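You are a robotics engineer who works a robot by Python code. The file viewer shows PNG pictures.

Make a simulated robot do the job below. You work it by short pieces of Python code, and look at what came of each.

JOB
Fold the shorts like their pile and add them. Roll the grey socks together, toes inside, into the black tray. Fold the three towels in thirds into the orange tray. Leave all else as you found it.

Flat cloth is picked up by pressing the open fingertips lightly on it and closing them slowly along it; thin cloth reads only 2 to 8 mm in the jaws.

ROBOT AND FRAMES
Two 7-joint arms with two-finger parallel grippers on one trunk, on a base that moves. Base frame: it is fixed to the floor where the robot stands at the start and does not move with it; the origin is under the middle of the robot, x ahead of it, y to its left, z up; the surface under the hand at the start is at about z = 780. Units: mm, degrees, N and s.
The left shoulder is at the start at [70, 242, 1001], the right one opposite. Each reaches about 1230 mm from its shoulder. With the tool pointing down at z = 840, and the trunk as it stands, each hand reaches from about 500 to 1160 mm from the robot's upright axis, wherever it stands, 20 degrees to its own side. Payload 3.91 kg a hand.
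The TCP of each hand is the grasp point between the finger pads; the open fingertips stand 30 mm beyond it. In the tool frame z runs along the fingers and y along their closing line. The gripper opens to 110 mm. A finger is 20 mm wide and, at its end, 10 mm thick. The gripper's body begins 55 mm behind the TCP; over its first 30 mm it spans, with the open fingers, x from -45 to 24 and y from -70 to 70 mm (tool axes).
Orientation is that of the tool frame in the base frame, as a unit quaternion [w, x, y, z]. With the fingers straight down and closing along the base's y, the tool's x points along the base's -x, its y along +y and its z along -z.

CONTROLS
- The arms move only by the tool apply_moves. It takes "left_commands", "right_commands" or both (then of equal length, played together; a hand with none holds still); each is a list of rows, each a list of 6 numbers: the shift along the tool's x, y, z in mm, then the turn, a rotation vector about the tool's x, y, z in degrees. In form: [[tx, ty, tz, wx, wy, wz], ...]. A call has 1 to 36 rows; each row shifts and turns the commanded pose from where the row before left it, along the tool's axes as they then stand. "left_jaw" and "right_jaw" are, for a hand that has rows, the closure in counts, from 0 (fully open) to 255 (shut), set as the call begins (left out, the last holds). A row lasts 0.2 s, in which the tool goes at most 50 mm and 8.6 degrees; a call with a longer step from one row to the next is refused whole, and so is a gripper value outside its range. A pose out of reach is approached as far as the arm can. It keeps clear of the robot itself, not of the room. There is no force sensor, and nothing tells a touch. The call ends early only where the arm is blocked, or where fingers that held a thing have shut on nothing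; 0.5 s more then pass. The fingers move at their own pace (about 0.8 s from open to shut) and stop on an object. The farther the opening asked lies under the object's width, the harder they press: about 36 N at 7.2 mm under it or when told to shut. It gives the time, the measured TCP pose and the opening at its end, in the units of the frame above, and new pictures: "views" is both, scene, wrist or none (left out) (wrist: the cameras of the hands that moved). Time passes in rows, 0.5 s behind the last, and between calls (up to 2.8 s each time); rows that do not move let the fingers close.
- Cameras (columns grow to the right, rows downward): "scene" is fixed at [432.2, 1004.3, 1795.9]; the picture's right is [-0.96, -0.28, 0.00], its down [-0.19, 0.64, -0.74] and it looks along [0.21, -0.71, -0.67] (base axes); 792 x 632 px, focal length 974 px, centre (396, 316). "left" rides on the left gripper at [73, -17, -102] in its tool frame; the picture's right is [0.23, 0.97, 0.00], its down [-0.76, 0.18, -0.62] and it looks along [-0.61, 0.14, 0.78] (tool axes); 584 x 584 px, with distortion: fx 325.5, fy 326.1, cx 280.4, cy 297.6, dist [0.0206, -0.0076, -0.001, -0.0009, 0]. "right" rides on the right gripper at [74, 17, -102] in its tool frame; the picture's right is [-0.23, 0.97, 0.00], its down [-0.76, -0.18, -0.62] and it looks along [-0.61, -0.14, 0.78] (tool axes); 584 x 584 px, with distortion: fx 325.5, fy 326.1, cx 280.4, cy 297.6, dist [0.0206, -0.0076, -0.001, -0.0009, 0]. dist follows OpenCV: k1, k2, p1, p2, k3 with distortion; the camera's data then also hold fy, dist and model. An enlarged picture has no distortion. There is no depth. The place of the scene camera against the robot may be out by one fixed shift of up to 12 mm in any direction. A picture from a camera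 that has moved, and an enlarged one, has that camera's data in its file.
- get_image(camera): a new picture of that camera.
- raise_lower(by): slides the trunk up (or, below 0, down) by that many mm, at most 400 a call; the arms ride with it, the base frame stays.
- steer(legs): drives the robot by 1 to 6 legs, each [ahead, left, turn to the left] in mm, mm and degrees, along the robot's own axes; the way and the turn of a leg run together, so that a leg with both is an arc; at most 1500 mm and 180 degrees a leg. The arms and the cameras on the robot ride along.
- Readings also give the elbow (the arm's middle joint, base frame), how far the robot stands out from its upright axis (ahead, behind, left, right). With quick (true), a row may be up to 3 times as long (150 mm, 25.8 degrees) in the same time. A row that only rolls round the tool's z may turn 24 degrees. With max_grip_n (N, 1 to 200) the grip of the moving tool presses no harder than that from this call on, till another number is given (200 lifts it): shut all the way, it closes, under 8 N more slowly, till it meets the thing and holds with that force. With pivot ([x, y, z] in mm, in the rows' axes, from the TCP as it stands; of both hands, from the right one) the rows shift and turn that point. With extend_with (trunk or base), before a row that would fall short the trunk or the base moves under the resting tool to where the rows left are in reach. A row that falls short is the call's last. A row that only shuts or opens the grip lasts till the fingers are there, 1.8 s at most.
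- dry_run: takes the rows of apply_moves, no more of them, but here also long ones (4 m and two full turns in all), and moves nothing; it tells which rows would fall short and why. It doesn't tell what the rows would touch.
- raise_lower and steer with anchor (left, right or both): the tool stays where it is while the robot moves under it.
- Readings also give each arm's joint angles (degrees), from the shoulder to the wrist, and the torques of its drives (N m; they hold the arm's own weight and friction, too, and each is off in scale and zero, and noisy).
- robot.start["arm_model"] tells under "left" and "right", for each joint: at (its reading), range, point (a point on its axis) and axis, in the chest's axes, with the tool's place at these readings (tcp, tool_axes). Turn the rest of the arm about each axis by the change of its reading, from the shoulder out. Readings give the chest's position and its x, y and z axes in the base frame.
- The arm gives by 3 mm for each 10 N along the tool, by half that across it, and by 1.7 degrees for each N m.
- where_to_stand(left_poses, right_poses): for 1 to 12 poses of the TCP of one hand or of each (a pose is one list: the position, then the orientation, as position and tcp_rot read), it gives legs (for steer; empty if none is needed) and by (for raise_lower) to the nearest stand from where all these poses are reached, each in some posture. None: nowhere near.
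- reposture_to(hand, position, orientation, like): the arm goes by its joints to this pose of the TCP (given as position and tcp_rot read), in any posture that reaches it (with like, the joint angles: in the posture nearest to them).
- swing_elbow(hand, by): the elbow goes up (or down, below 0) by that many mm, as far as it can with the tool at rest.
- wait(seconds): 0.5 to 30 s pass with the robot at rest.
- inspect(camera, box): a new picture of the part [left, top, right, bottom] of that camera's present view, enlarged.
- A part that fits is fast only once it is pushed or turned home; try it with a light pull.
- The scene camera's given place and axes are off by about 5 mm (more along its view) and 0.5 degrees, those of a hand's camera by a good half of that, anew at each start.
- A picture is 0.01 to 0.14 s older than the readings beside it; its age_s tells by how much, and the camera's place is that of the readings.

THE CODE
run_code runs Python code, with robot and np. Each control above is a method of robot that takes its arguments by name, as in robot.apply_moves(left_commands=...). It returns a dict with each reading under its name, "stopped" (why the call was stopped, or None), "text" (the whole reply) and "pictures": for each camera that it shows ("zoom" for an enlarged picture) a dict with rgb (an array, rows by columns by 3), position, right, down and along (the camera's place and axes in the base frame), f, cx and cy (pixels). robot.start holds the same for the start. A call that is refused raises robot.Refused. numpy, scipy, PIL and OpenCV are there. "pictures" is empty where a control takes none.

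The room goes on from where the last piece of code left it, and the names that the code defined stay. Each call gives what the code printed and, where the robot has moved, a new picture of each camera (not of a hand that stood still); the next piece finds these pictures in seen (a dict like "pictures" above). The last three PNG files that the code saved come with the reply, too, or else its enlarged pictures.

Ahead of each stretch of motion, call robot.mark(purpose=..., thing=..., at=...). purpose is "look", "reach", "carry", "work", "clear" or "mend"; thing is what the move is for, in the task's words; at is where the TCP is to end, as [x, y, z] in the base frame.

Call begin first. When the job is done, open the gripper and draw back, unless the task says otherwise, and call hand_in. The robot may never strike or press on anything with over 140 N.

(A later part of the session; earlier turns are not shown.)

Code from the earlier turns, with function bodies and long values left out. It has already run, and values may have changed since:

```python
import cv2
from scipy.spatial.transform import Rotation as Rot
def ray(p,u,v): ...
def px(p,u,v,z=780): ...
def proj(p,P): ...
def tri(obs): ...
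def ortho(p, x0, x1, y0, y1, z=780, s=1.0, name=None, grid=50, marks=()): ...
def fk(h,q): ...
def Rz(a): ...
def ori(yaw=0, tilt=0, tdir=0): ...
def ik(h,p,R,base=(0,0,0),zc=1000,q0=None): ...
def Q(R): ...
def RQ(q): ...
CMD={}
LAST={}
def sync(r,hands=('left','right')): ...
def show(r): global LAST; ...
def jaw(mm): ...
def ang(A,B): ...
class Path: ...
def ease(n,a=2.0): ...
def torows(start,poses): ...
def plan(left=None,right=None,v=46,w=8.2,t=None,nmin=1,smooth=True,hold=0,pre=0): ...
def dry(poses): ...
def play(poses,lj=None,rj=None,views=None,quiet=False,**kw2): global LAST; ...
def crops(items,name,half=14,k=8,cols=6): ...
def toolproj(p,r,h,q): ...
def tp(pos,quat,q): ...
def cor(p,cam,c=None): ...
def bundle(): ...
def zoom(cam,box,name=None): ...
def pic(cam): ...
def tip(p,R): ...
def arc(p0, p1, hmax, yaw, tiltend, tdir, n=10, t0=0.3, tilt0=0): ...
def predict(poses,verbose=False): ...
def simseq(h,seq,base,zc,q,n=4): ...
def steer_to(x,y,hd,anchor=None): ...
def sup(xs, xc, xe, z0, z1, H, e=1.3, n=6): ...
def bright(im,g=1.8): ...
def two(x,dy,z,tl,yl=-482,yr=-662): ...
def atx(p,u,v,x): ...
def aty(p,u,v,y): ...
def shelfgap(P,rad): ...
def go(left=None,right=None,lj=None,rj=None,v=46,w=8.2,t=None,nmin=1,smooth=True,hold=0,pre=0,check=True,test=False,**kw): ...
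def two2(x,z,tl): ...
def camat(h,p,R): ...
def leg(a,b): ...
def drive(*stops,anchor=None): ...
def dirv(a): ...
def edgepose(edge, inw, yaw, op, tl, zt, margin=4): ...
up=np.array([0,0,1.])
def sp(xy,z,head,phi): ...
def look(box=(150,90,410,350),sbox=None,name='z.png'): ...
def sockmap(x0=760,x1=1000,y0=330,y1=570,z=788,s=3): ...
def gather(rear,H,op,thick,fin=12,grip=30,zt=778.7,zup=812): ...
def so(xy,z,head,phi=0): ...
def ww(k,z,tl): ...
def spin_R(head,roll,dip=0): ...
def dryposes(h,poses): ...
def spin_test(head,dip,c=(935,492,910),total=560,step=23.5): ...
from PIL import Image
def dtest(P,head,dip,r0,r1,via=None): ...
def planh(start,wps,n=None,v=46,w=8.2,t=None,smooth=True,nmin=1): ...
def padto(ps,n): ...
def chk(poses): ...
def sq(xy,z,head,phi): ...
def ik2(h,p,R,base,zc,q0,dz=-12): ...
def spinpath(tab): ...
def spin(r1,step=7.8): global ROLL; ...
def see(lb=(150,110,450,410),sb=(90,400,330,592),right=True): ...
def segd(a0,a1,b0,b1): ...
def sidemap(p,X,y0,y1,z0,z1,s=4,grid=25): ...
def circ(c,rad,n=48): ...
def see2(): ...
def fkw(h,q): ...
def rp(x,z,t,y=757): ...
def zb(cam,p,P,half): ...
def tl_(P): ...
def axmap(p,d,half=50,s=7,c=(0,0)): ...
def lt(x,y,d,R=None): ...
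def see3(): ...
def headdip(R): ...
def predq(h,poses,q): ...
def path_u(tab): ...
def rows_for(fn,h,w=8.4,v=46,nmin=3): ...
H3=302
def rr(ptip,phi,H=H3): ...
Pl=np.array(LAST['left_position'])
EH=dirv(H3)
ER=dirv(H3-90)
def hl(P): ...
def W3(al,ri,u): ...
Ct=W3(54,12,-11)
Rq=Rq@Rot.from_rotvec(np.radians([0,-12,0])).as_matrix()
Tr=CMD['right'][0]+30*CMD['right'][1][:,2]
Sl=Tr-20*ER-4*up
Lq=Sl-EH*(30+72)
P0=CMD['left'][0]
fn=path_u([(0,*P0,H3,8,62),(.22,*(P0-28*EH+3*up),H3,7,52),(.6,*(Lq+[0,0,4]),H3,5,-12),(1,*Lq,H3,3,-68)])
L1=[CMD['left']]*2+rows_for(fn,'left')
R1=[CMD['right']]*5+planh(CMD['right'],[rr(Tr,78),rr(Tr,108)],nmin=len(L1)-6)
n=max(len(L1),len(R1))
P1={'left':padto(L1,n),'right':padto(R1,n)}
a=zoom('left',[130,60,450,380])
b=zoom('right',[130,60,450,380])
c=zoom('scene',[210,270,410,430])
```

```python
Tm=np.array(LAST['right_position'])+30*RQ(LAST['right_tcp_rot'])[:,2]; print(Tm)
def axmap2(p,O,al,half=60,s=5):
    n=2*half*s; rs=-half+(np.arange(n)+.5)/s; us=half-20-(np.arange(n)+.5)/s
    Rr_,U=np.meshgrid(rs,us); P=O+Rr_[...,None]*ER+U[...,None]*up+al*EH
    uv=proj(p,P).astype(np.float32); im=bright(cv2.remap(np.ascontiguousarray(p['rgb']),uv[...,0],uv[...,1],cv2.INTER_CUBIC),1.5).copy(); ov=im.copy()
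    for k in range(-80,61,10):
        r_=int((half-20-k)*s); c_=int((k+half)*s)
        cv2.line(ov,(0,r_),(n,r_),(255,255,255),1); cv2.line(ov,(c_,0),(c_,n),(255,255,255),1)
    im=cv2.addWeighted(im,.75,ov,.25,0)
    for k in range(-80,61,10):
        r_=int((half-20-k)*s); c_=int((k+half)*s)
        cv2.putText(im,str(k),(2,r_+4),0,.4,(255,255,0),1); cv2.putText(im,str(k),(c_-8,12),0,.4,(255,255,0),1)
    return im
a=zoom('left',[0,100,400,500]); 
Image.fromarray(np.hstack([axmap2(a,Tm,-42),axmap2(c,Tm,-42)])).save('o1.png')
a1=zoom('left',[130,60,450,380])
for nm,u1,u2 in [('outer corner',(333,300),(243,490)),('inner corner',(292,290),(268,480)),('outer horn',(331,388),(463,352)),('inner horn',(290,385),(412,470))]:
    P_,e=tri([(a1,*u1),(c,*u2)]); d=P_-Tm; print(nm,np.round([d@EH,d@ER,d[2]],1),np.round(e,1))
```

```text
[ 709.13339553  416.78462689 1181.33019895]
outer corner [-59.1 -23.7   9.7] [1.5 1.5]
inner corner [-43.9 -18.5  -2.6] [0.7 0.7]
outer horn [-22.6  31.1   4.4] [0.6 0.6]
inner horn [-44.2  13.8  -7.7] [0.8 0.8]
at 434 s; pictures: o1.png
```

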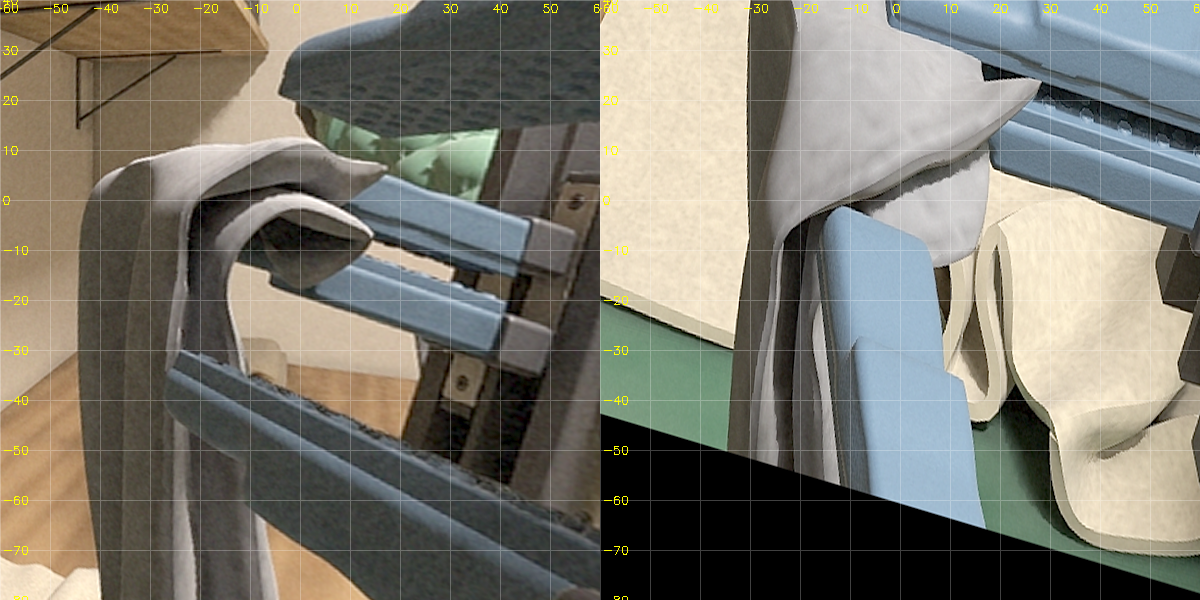

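```python
RLb=spin_R(H3,-68,3)
def ls(al,ri,u): return tip(Tm+al*EH+ri*ER+u*up,RLb)
off=np.array(LAST['left_position'])-CMD['left'][0]; print(off@EH,off@ER,off[2])
W=[ls(-72,17,-1),ls(-45,17.5,-1.5),ls(0,17.5,-2)]
P1=plan(left=W,v=16); o=chk(P1)
robot.mark(purpose='mend',thing='grey socks',at=W[-1][0].round().tolist())
r=play(P1,lj=60)
a=zoom('left',[130,60,450,380]); c=zoom('scene',[210,270,410,430])
Image.fromarray(np.hstack([bright(a['rgb'],1.4),cv2.resize(bright(c['rgb'],1.5),(732,584))])).save('z.png'); Image.fromarray(bright(pic('right')['rgb'],1.6)).save('r.png')
```

```text
-1.6317541392141794 1.6490587500435745 0.4635254915626774
left 10 rows max 14.8 0.0
 pred left elbow y 896.0 924.0 x max 179.0 z min 1168.0 err 0.0 end q [83, 38, -86, 106, 162, -17, 171] end el [ 179.  896. 1186.]
every row is in reach
t 436.4 stopped: None base [-50.8, 173.6, 26.2] chest z 1243.7
  left [676.5, 432.7, 1181.8] cmd [ 678.4  432.9 1180.9] gap 59.6 q [82, 39, -85, 107, 157, -17, 174] el [169.0, 895.1, 1185.0]
  right [684.8, 400.4, 1172.4] cmd [ 686.3  400.7 1172. ] gap 4.8 q [92, 47, -108, 128, -31, -82, 18] el [638.0, -170.0, 1245.0]
at 438 s; pictures: scene, left, z.png, r.png
```

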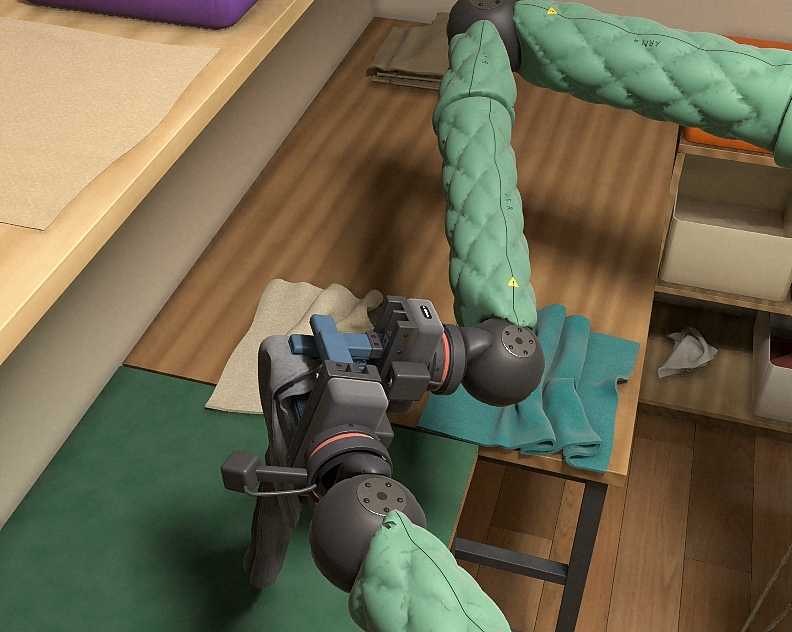

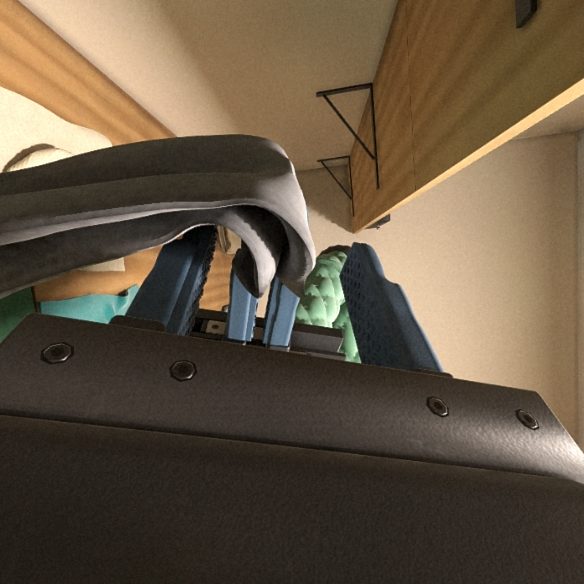

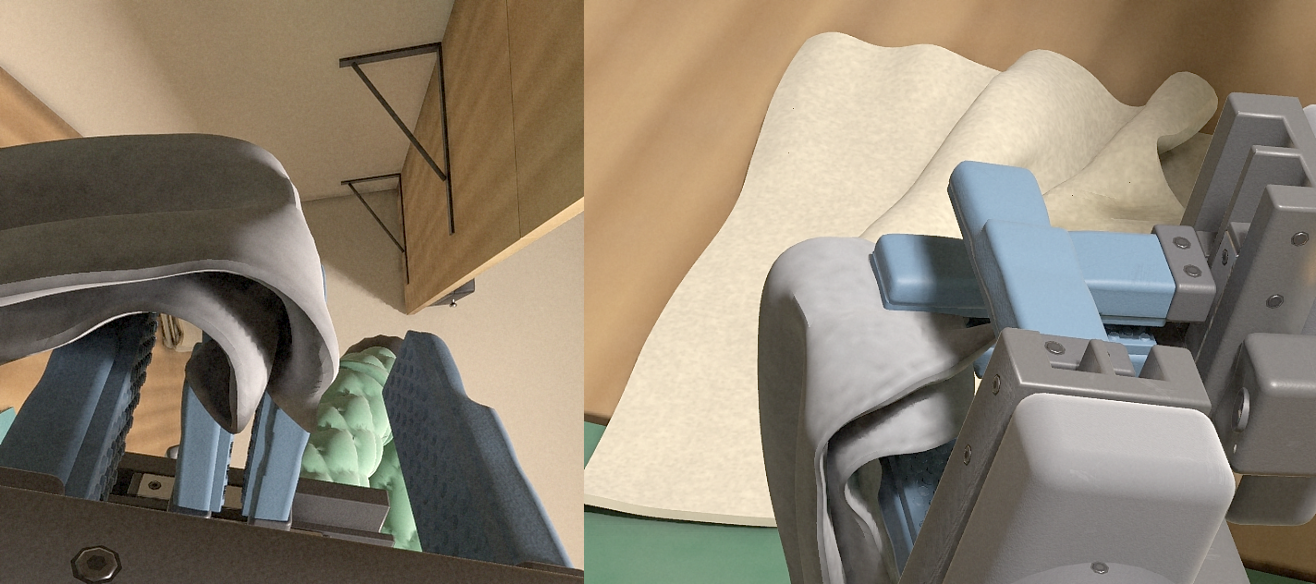

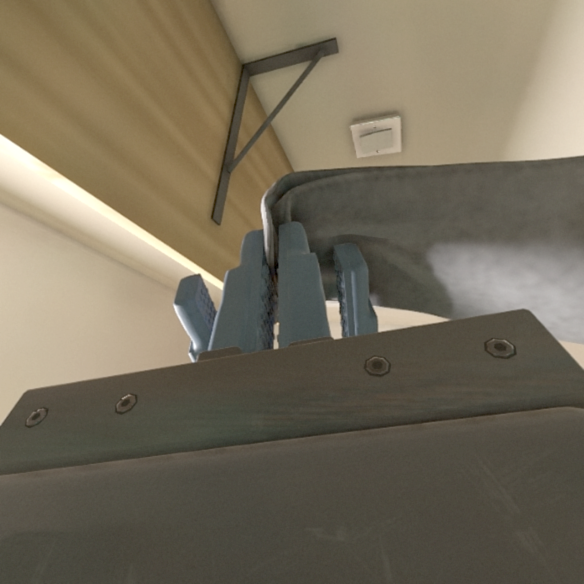

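```python
r=go(left=[ls(0,-12,4)],v=12,check=False,quiet=True)
r=go(left=[ls(0,-18.5,4.5)],lj=0,nmin=2,hold=3,check=False,max_grip_n=30)
a=zoom('left',[130,60,450,380]); c=zoom('scene',[210,270,410,430])
Image.fromarray(np.hstack([bright(a['rgb'],1.4),cv2.resize(bright(c['rgb'],1.5),(732,584))])).save('z.png'); Image.fromarray(bright(pic('right')['rgb'],1.6)).save('r.png')
```

```text
t 442.3 stopped: None base [-50.8, 173.6, 26.2] chest z 1246.7
  left [707.3, 451.5, 1188.3] cmd [ 708.9  452.  1187.4] gap 4.1 q [82, 37, -84, 102, 160, -20, 172] el [181.0, 888.0, 1190.0]
  right [685.1, 400.6, 1171.6] cmd [ 686.3  400.7 1172. ] gap 4.8 q [92, 47, -108, 128, -31, -82, 18] el [639.0, -169.0, 1246.0]
at 443 s; pictures: scene, left, z.png, r.png
```

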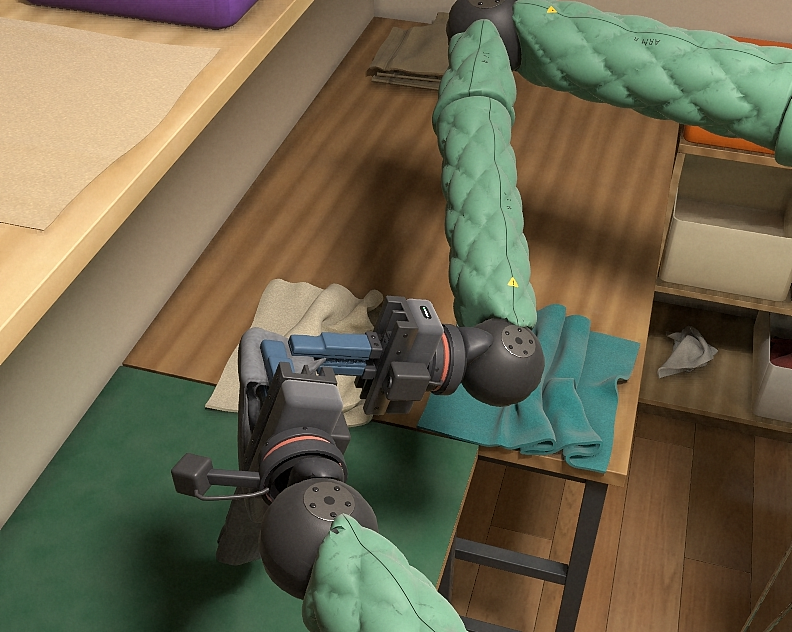

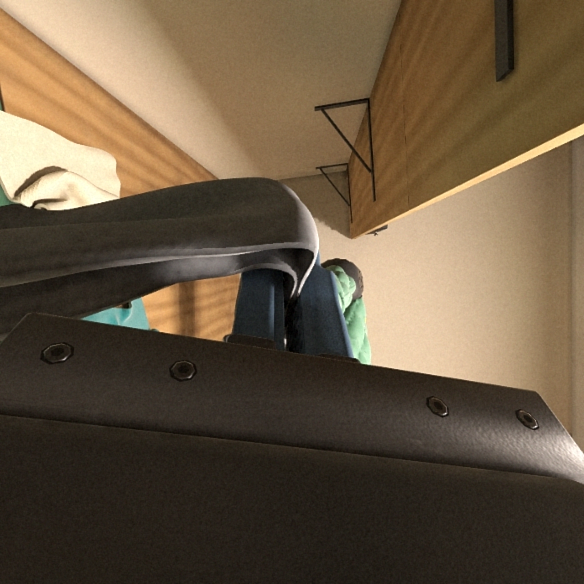

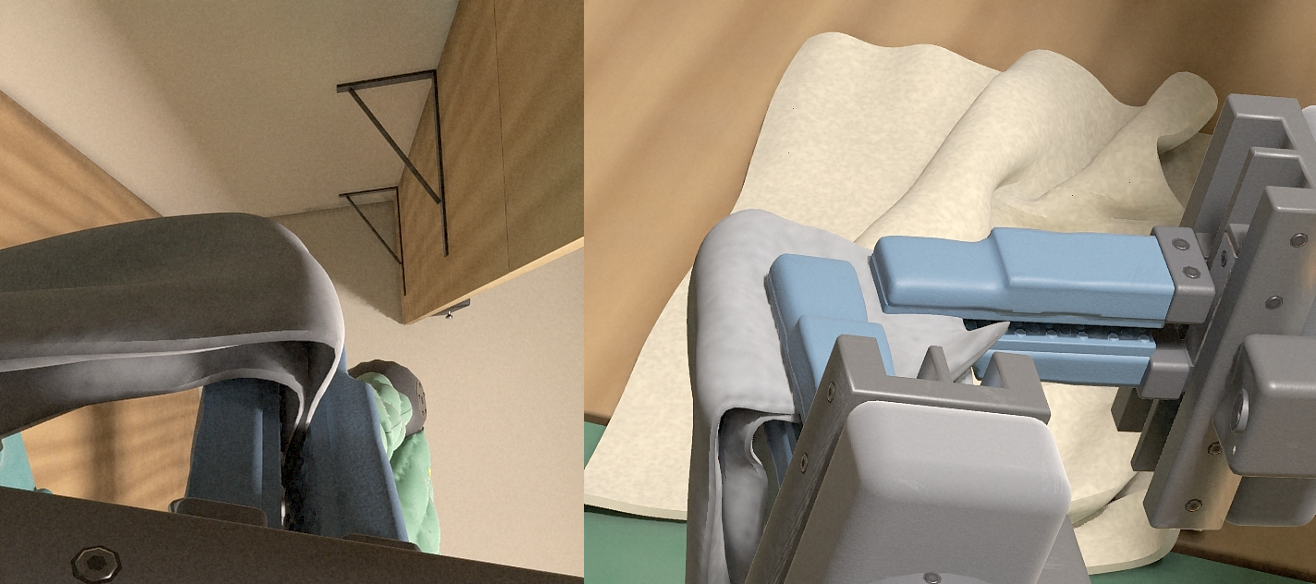

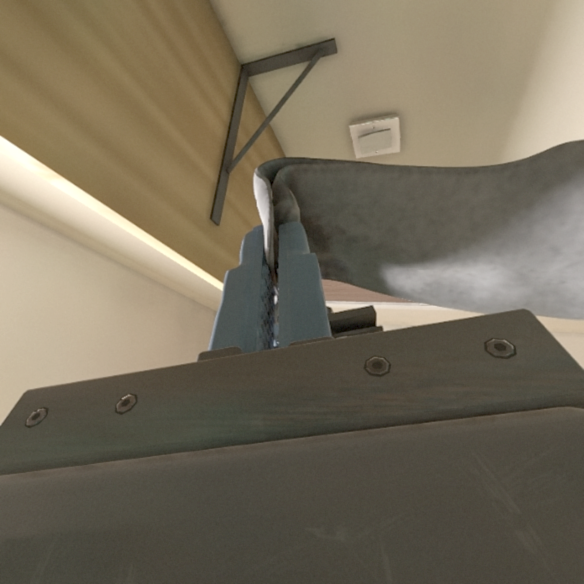

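```python
P0=CMD['left'][0]; ROLL=-68
TAB=[(-68,*P0,H3,3),(0,712,450,1190,311,9),(80,715,447,1190,324,10),(180,718,444,1190,331,8),(300,718,442,1185,331,4),(420,715,442,1180,322,0),(520,712,444,1178,308,-1),(610,710,446,1178,300,0),(640,710,446,1178,300,0)]
SP=spinpath(TAB)
print(dryposes('left',[SP(r_) for r_ in np.arange(-50,641,19.5)]), np.arange(-50,641,19.5)[-6:])
E=predq('left',[SP(r_) for r_ in np.arange(-60,609,8)],np.array(LAST['left_joint angles'])); print(np.c_[np.arange(-60,609,8),E][::5].round().astype(int))
Tv=Tr+95*ER+55*EH-10*up
RW=[rr(Tr+50*ER-16*up,108),rr(Tv,100)]
R1=planh(CMD['right'],RW,v=24); chk({'right':R1})
```

```text
left hand would fall short: row 22, 23, 24, 25, 26, 27, 28, 29, 30, 31, 32 (row 22: joint 3, 7 at its end (1 is at the shoulder); short by 2.0 mm and 11.0 degrees; another posture of the arm reaches the last pose; with extend_with the robot looks for a place from which the rows are in reach) [535.  554.5 574.  593.5 613.  632.5]
[[ -60  190  888 1184    0   82   37  -84  101  157  -20  168]
 [ -20  189  891 1205    0   85   37  -87  103  138  -15  148]
 [  20  189  892 1248    0   91   37  -94  106  118   -7  132]
 [  60  204  843 1424    0  115   30 -124  108  118   15  109]
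 [ 100  224  759 1530    0  127   20 -140  110  124   30   76]
 [ 140  236  711 1565    0  131   14 -146  111  131   37   37]
 [ 180  238  708 1565    0  131   14 -146  111  134   39   -5]
 [ 220  241  709 1562    0  131   14 -146  111  134   40  -45]
 [ 260  244  710 1557    0  130   14 -146  111  134   42  -86]
 [ 300  247  712 1553    0  129   14 -146  111  133   44 -126]
 [ 340  249  717 1546    0  129   14 -146  111  131   45 -165]
 [ 380  241  733 1539   77  128   16 -146  103   99   39 -171]
 [ 420  187  887 1161    0   79   37  -84  108   13   -8 -171]
 [ 460  187  889 1176    0   82   37  -86  107  -25    0 -171]
 [ 500  189  812  975    0   55   28  -51  104  -82   29 -171]
 [ 540  209  870 1329    0  103   33 -114  102 -122  -24 -143]
 [ 580  209  874 1311    0  100   34 -111  100 -137  -26 -169]]
right 8 rows max 21.9 2.3
 pred right elbow y -267.0 -167.0 x max 645.0 z min 1227.0 err 0.0 end q [93, 58, -110, 141, -24, -80, 14] end el [ 603. -267. 1244.]
every row is in reach
at 444 s; pictures: scene
```

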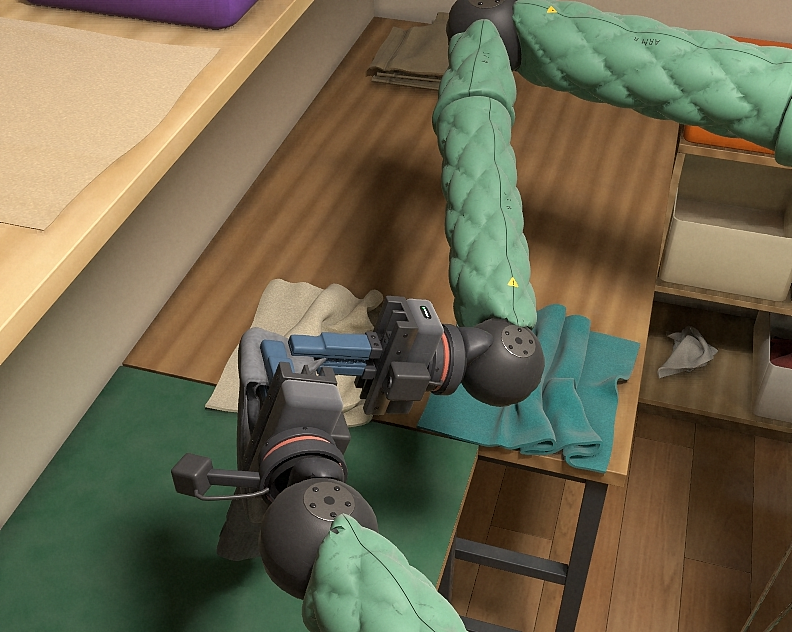

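```python
def tryspin(TAB,r0=-68,verbose=True):
    SP=spinpath(TAB); rs=np.linspace(r0,630,37)[1:]
    tx=dryposes('left',[SP(r_) for r_ in rs]); 
    import re; m=re.search(r'\(row (\d+):',tx)
    print('short at',rs[int(m.group(1))-1].round() if m else None, tx[tx.find('('):][:95])
    if verbose:
        rr_=np.arange(r0+8,609,8); E=predq('left',[SP(r_) for r_ in rr_],np.array(LAST['left_joint angles'])); print(np.c_[rr_,E][::7].round().astype(int))
    return SP
TAB=[(-68,*P0,H3,3),(0,710,450,1190,302,9),(80,712,448,1190,307,11),(160,716,446,1190,322,11),(240,718,444,1188,331,7),(330,718,442,1185,331,3),(430,715,442,1180,322,0),(520,712,444,1178,308,-1),(610,710,446,1178,300,0),(640,710,446,1178,300,0)]
SP=tryspin(TAB)
```

```text
short at 611.0 (row 35: joint 5, 7 at its end (1 is at the shoulder); short by 1.0 mm and 7.0 degrees; another
[[ -60  191  888 1182    0   82   36  -84  101  157  -21  167]
 [  -4  195  882 1162    0   79   36  -78  101  135  -26  131]
 [  52  197  874 1126    0   74   34  -71  102  118  -29   90]
 [ 108  194  873 1116    0   73   34  -70  104   98  -26   53]
 [ 164  193  880 1144    0   77   35  -75  108   63  -22   36]
 [ 220  195  883 1166    0   80   36  -81  111   32  -23   12]
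 [ 276  197  887 1224    0   88   36  -92  111    8  -20  -14]
 [ 332  202  881 1282    0   96   35 -103  111  -17  -21  -41]
 [ 388  207  870 1335    0  103   33 -113  110  -43  -22  -67]
 [ 444  212  856 1374    0  108   31 -120  108  -70  -24  -93]
 [ 500  220  841 1400    0  112   29 -126  104  -96  -30 -122]
 [ 556  222  844 1389    0  110   29 -125  101 -113  -33 -162]]
at 444 s; pictures: scene
```

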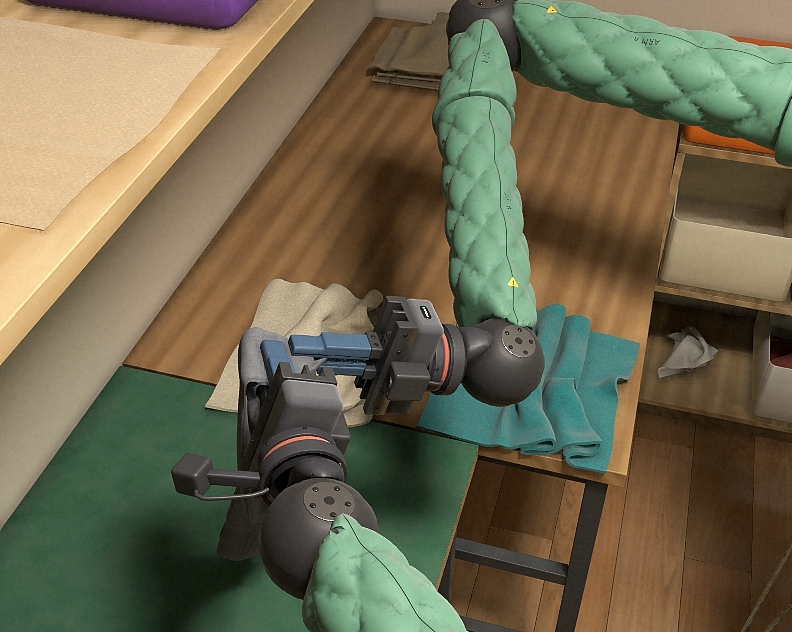

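```python
robot.mark(purpose='clear',thing='grey socks',at=R1[-1][0].round().tolist())
r=play({'right':[CMD['right']]*2+R1},rj=40,quiet=True)
spin(170)
def see4(sb=(170,260,390,436)):
    a=zoom('left',[150,110,450,410]); b=zoom('right',[120,60,480,420]); c=zoom('scene',list(sb))
    Image.fromarray(np.hstack([bright(a['rgb'],1.4),bright(b['rgb'],1.7)])).save('z.png'); Image.fromarray(bright(c['rgb'],1.5)).save('o1.png')
see4()
```

```text
33 every row is in reach
t 455.3 stopped: None base [-50.8, 173.6, 26.2] chest z 1247.5
  left [714.0, 446.1, 1190.8] cmd [ 716.3  445.7 1189.9] gap 4.1 q [76, 36, -74, 110, 58, -23, 33] el [183.0, 879.0, 1144.0]
  right [632.7, 303.5, 1167.1] cmd [ 634.   303.1 1166. ] gap 39.8 q [93, 58, -110, 141, -26, -81, 14] el [597.0, -269.0, 1251.0]
at 456 s; pictures: scene, right, left, z.png, o1.png
```

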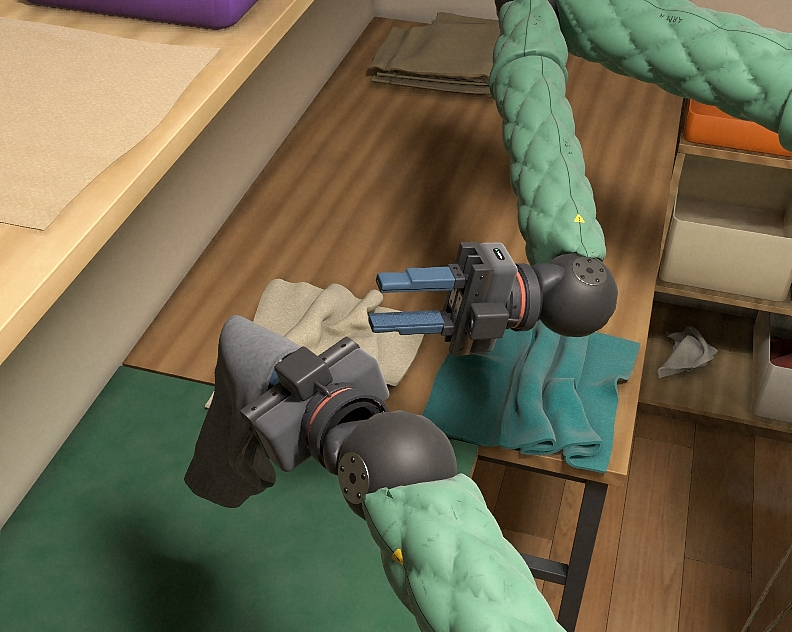

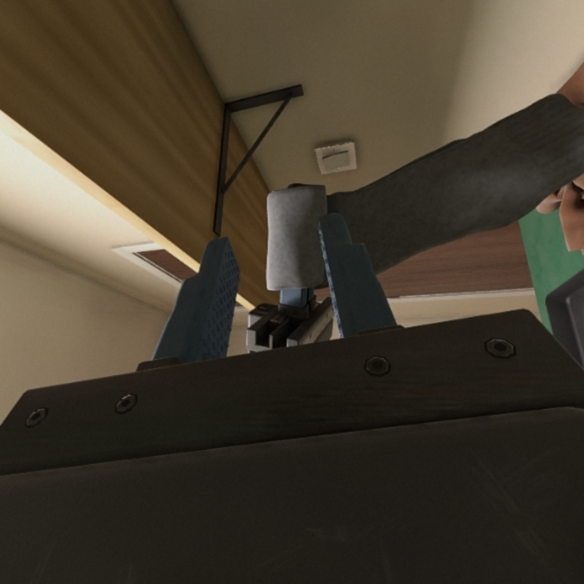

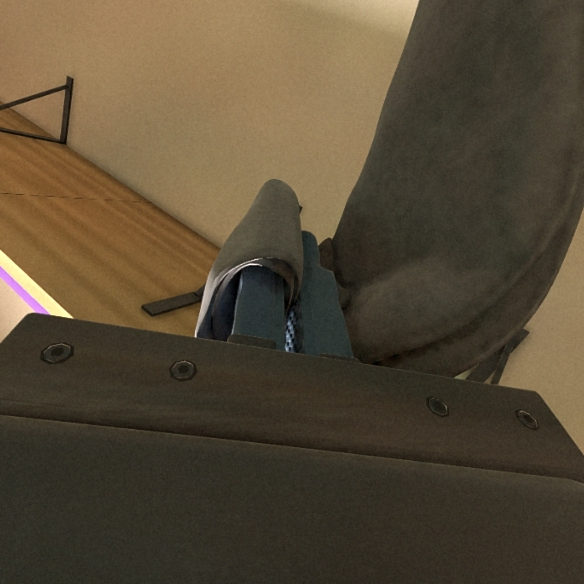

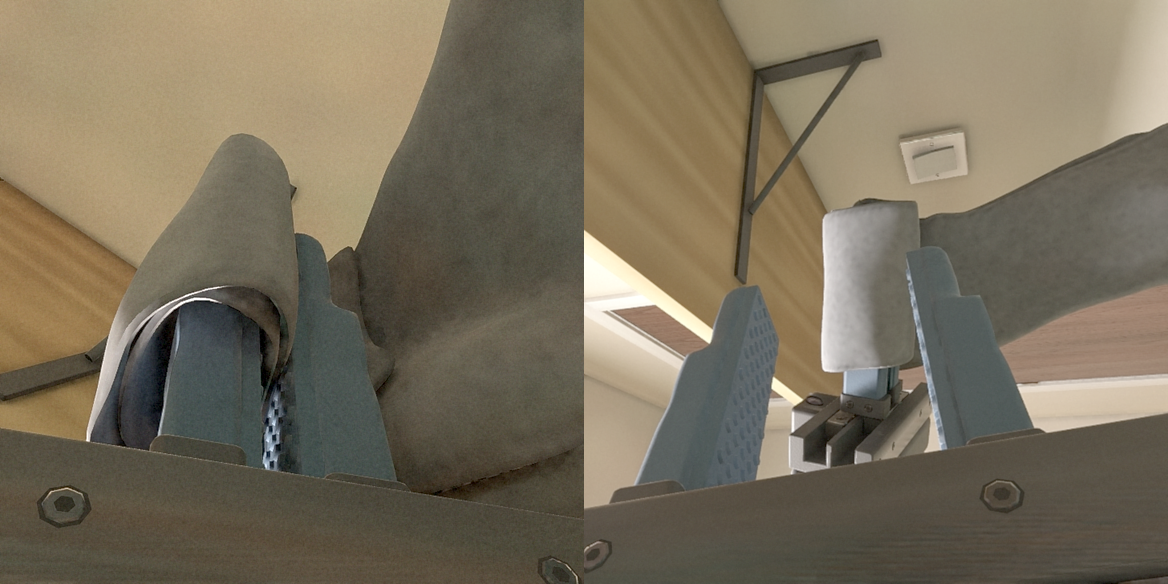

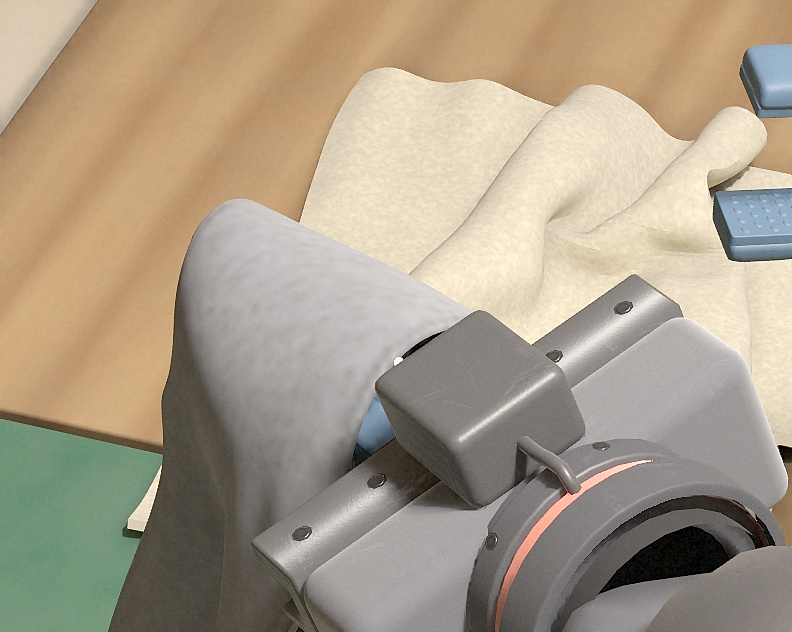

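```python
spin(345); see4()
```

```text
25 every row is in reach
t 461.3 stopped: None base [-50.8, 173.6, 26.2] chest z 1245.2
  left [715.6, 442.2, 1185.2] cmd [ 717.9  442.  1184.3] gap 3.9 q [98, 36, -104, 112, -21, -22, -50] el [194.0, 881.0, 1299.0]
  right [632.8, 303.4, 1167.0] cmd [ 634.   303.1 1166. ] gap 39.8 q [93, 58, -110, 141, -26, -80, 14] el [597.0, -269.0, 1249.0]
at 462 s; pictures: scene, left, z.png, o1.png
```

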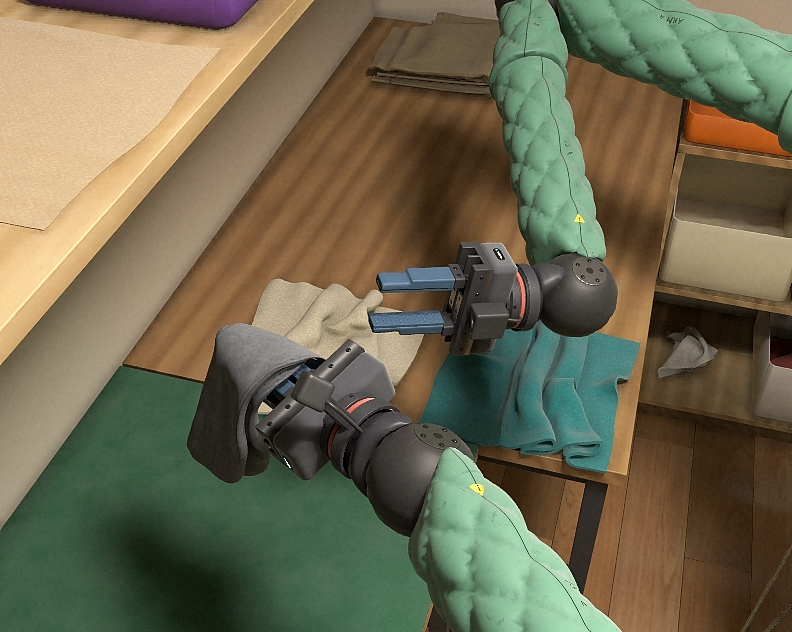

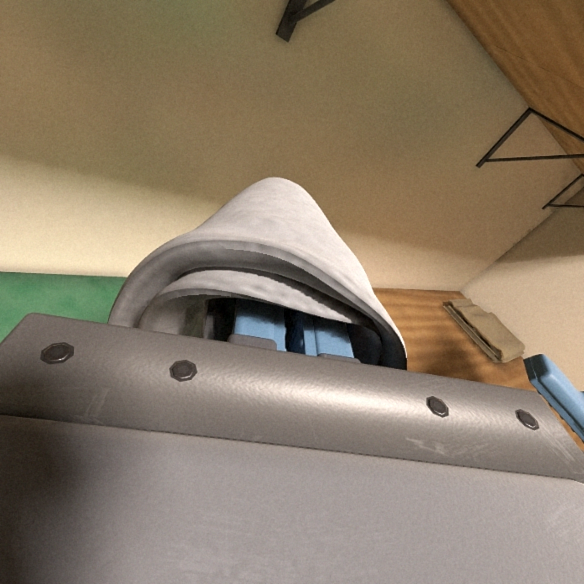

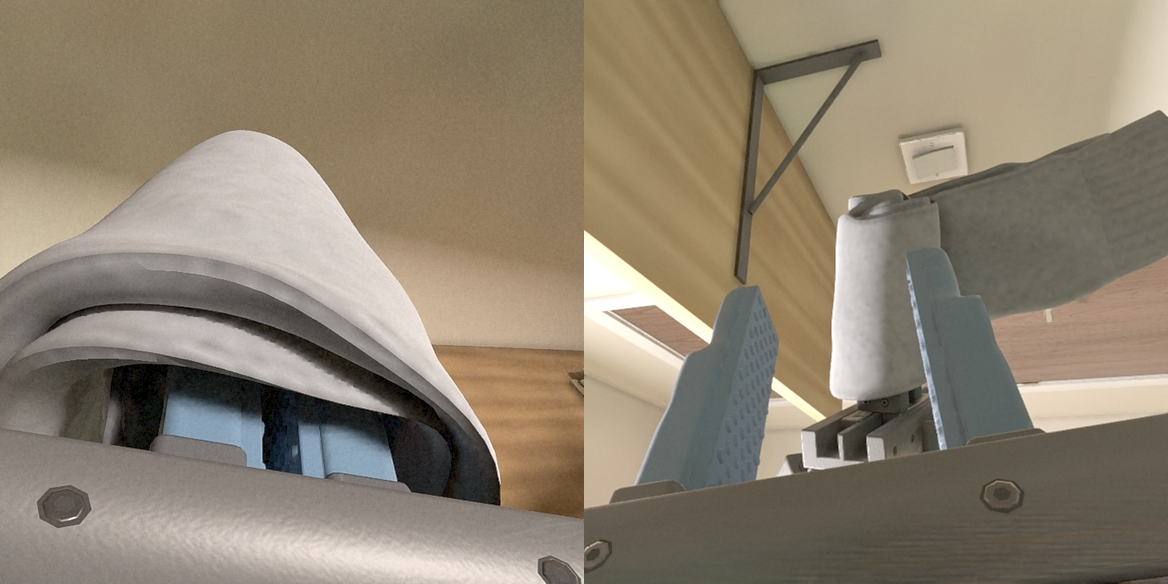

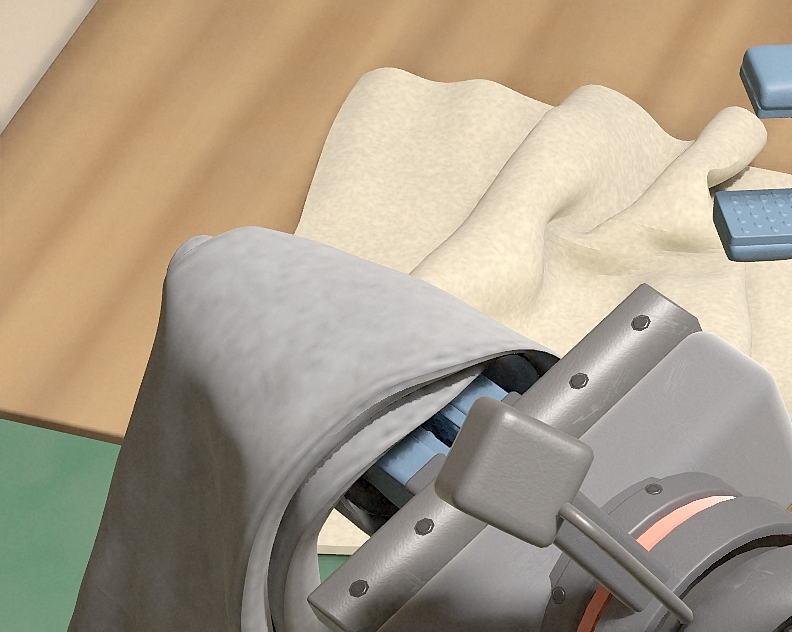

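```python
P0=CMD['left'][0]; h0,d0,_=headdip(CMD['left'][1])
TAB=[(345,*P0,h0,d0),(400,716,442,1182,326,-4),(460,714,443,1180,318,-6),(530,712,444,1178,307,-5),(610,710,446,1178,299,-2),(640,710,446,1178,299,-2)]
SP=tryspin(TAB,345,False)
spin(490); see4()
```

```text
short at 606.0 (row 33: joint 5, 7 at its end (1 is at the shoulder); short by 1.0 mm and 3.0 degrees; another
21 every row is in reach
t 466.3 stopped: None base [-50.8, 173.6, 26.2] chest z 1248.3
  left [710.8, 443.1, 1179.5] cmd [ 713.1  443.4 1178.9] gap 3.9 q [106, 32, -120, 106, -90, -30, -122] el [208.0, 860.0, 1366.0]
  right [632.8, 303.4, 1167.0] cmd [ 634.   303.1 1166. ] gap 39.8 q [93, 58, -110, 141, -26, -81, 14] el [597.0, -269.0, 1251.0]
at 467 s; pictures: scene, left, z.png, o1.png
```

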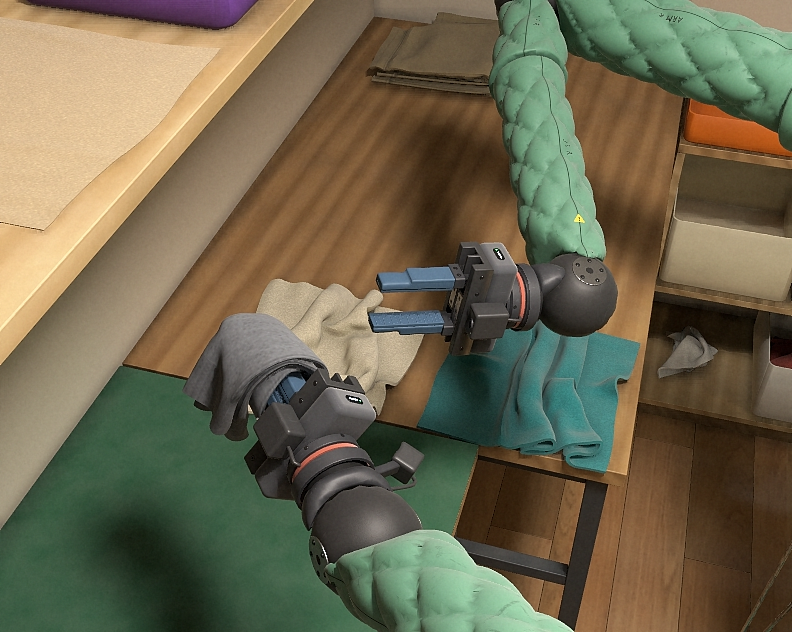

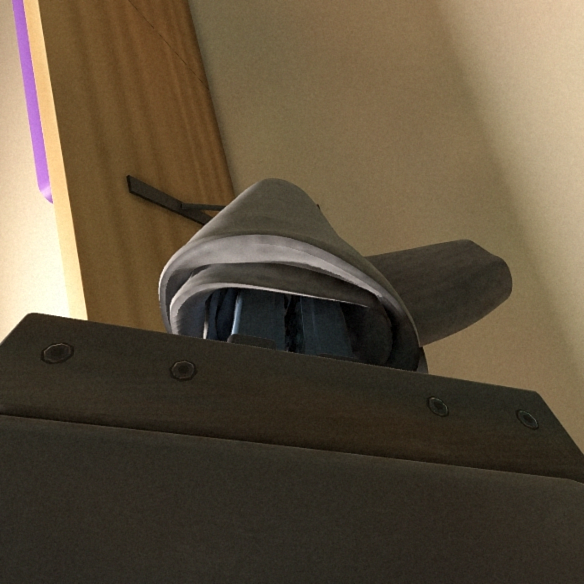

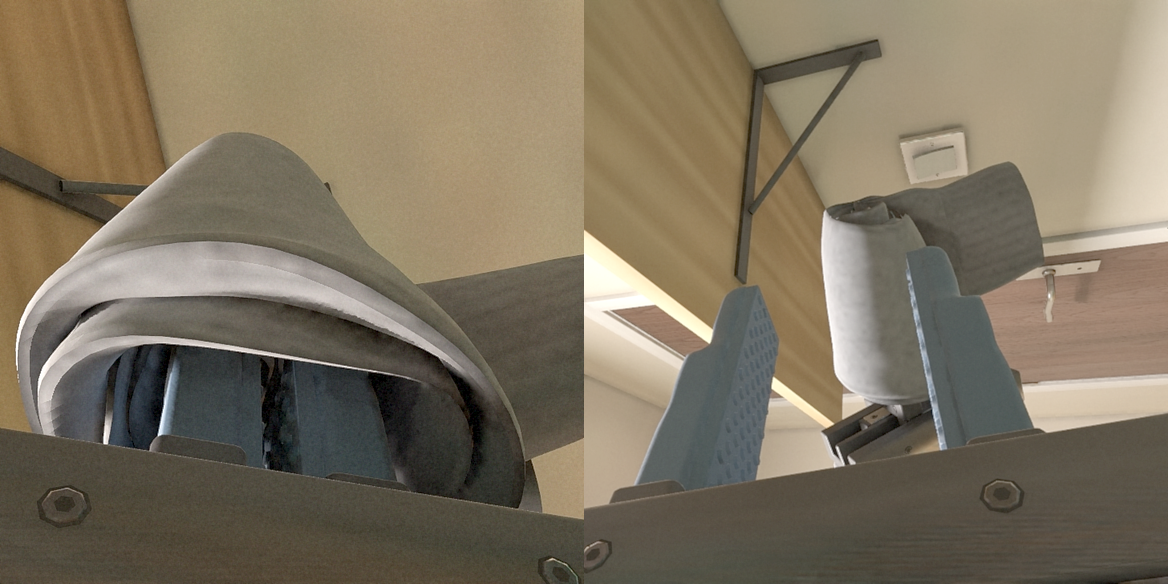

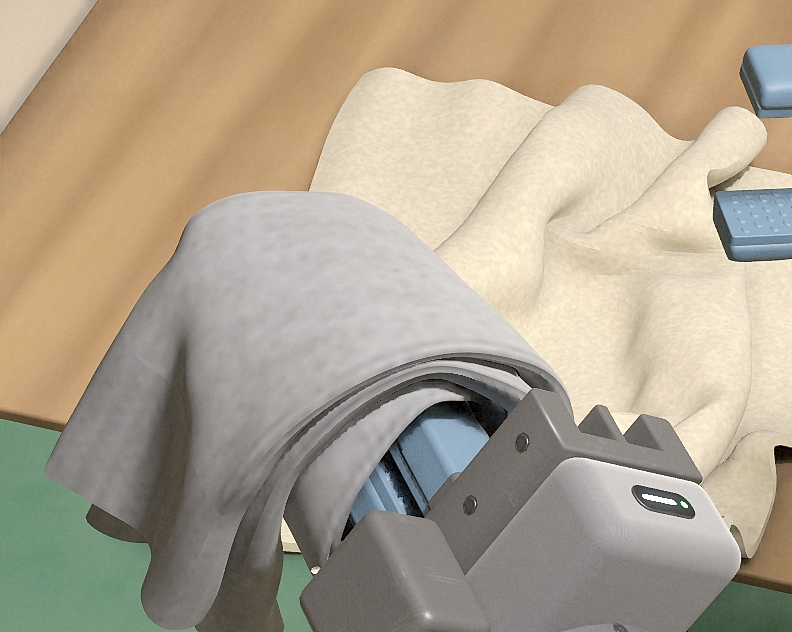

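```python
robot.mark(purpose='carry',thing='grey socks',at=[713,443,960])
r=robot.raise_lower(by=-220); sync(r); show(r)
P0=CMD['left'][0]; h0,d0,r0=headdip(CMD['left'][1]); r0+=360; print(h0,d0,r0)
H4=304; PLc=np.array([760,455,950.])
fn=path_u([(0,*P0,h0,d0,r0),(1,*PLc,H4,-1,538)])
Gc=PLc+50*dirv(H4)
Rv=ori(H4-180)
RW=[(np.array([690,305,1020.]),ori(H4-180,55,H4+90)),(Gc+[0,0,95]+dirv(H4)*12,ori(H4-180,4,H4+90))]
R1=planh(CMD['right'],RW); L1=[fn(u) for u in ease(len(R1))]
P1={'left':L1,'right':R1}; o=chk(P1)
print([int(segd(pl_-50*Rl[:,2],pl_+65*Rl[:,2],pr_+30*Rr_[:,2],pr_-100*Rr_[:,2])) for (pl_,Rl),(pr_,Rr_) in zip(P1['left'],P1['right'])])
```

```text
t 470.4 stopped: None base [-50.8, 173.6, 26.2] chest z 1026.7
  left [710.3, 444.0, 960.9] cmd [710.3 444.  960.9] gap 3.9 q [107, 32, -120, 106, -91, -30, -122] el [208.0, 859.0, 1147.0]
  right [632.4, 304.2, 947.3] cmd [632.4 304.2 947.3] gap 39.8 q [93, 58, -110, 141, -26, -81, 14] el [598.0, -267.0, 1033.0]
313.15732877620417 -5.794786305501488 489.7377006879211
left 14 rows max 4.3 4.1
right 14 rows max 28.7 8.0
 pred left elbow y 820.0 858.0 x max 254.0 z min 1141.0 err 0.0 end q [109, 25, -126, 93, -115, -37, -140] end el [ 254.  820. 1165.]
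 pred right elbow y -288.0 -80.0 x max 635.0 z min 1031.0 err 0.0 end q [113, 36, -101, 88, 106, -91, -47] end el [ 635.  -80. 1189.]
every row is in reach
[123, 120, 116, 114, 113, 111, 110, 104, 95, 84, 73, 65, 63, 64]
at 471 s; pictures: scene, right, left
```

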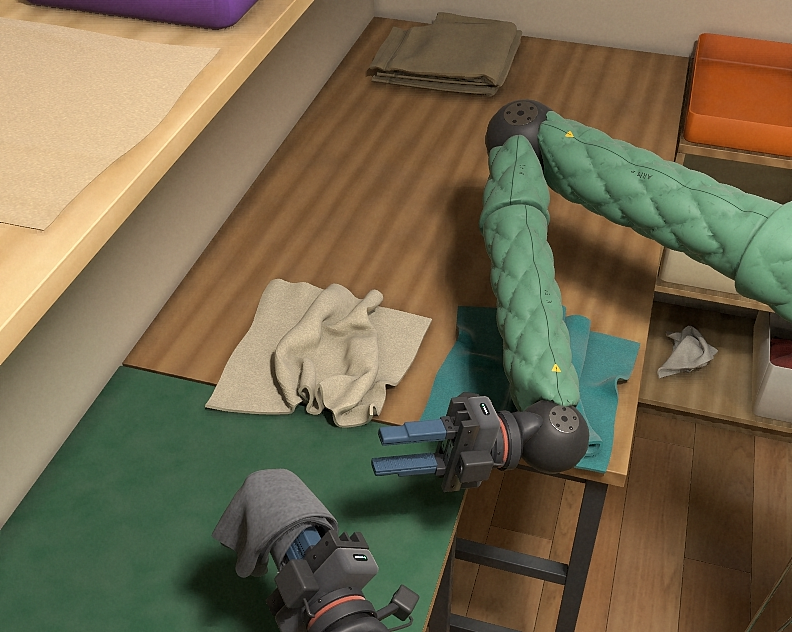

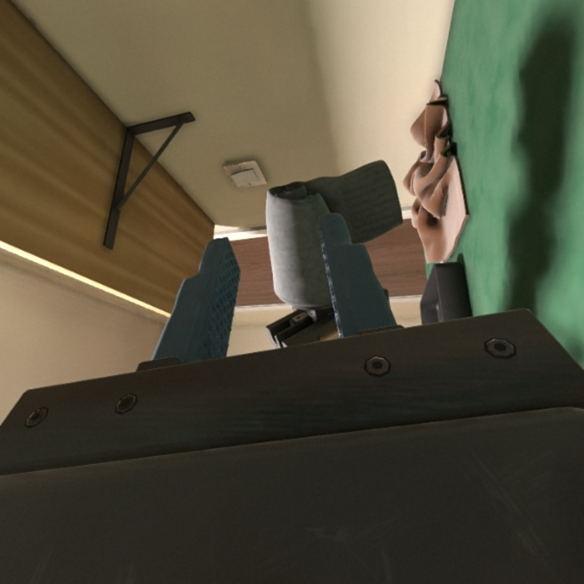

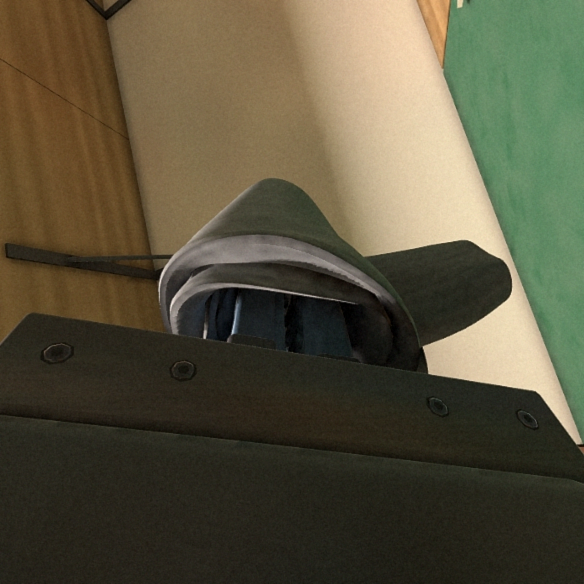

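```python
robot.mark(purpose='reach',thing='grey socks',at=R1[-1][0].round().tolist())
r=play(P1,rj=96); ROLL=538
pr=pic('right'); c=zoom('scene',[140,400,340,560]); b=zoom('right',[100,60,480,440])
Image.fromarray(np.hstack([bright(b['rgb'],1.5),cv2.resize(bright(c['rgb'],1.5),(732,584))])).save('z.png')
Pl=np.array(LAST['left_position']); EH=dirv(H4); ER=dirv(H4-90)
def topmap(p,O,z,s=5):
    al=100-(np.arange(160*s)+.5)/s; ri=-80+(np.arange(150*s)+.5)/s
    Rr_,A_=np.meshgrid(ri,al); P=O+Rr_[...,None]*ER+A_[...,None]*EH+z*up
    uv=proj(p,P).astype(np.float32); im=bright(cv2.remap(np.ascontiguousarray(p['rgb']),uv[...,0],uv[...,1],cv2.INTER_CUBIC),1.5).copy(); ov=im.copy()
    for k in range(-80,101,10):
        cv2.line(ov,(0,int((100-k)*s)),(im.shape[1],int((100-k)*s)),(255,255,255),1); cv2.line(ov,(int((k+80)*s),0),(int((k+80)*s),im.shape[0]),(255,255,255),1)
    im=cv2.addWeighted(im,.78,ov,.22,0)
    for k in range(-80,101,10):
        cv2.putText(im,str(k),(2,int((100-k)*s)+4),0,.4,(255,255,0),1); cv2.putText(im,str(k),(int((k+80)*s)-8,12),0,.4,(255,255,0),1)
    return im
Image.fromarray(np.hstack([topmap(b,Pl,8),topmap(c,Pl,15)])).save('o1.png')
```

```text
t 475.4 stopped: None base [-50.8, 173.6, 26.2] chest z 1027.2
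  left [760.3, 454.9, 948.7] cmd [760. 455. 950.] gap 3.9 q [109, 26, -125, 94, -116, -36, -141] el [246.0, 822.0, 1171.0]
  right [795.3, 402.4, 1043.8] cmd [ 794.7  403.6 1045. ] gap 96.1 q [115, 36, -103, 89, 107, -89, -47] el [624.0, -88.0, 1211.0]
at 476 s; pictures: scene, right, left, z.png, o1.png
```

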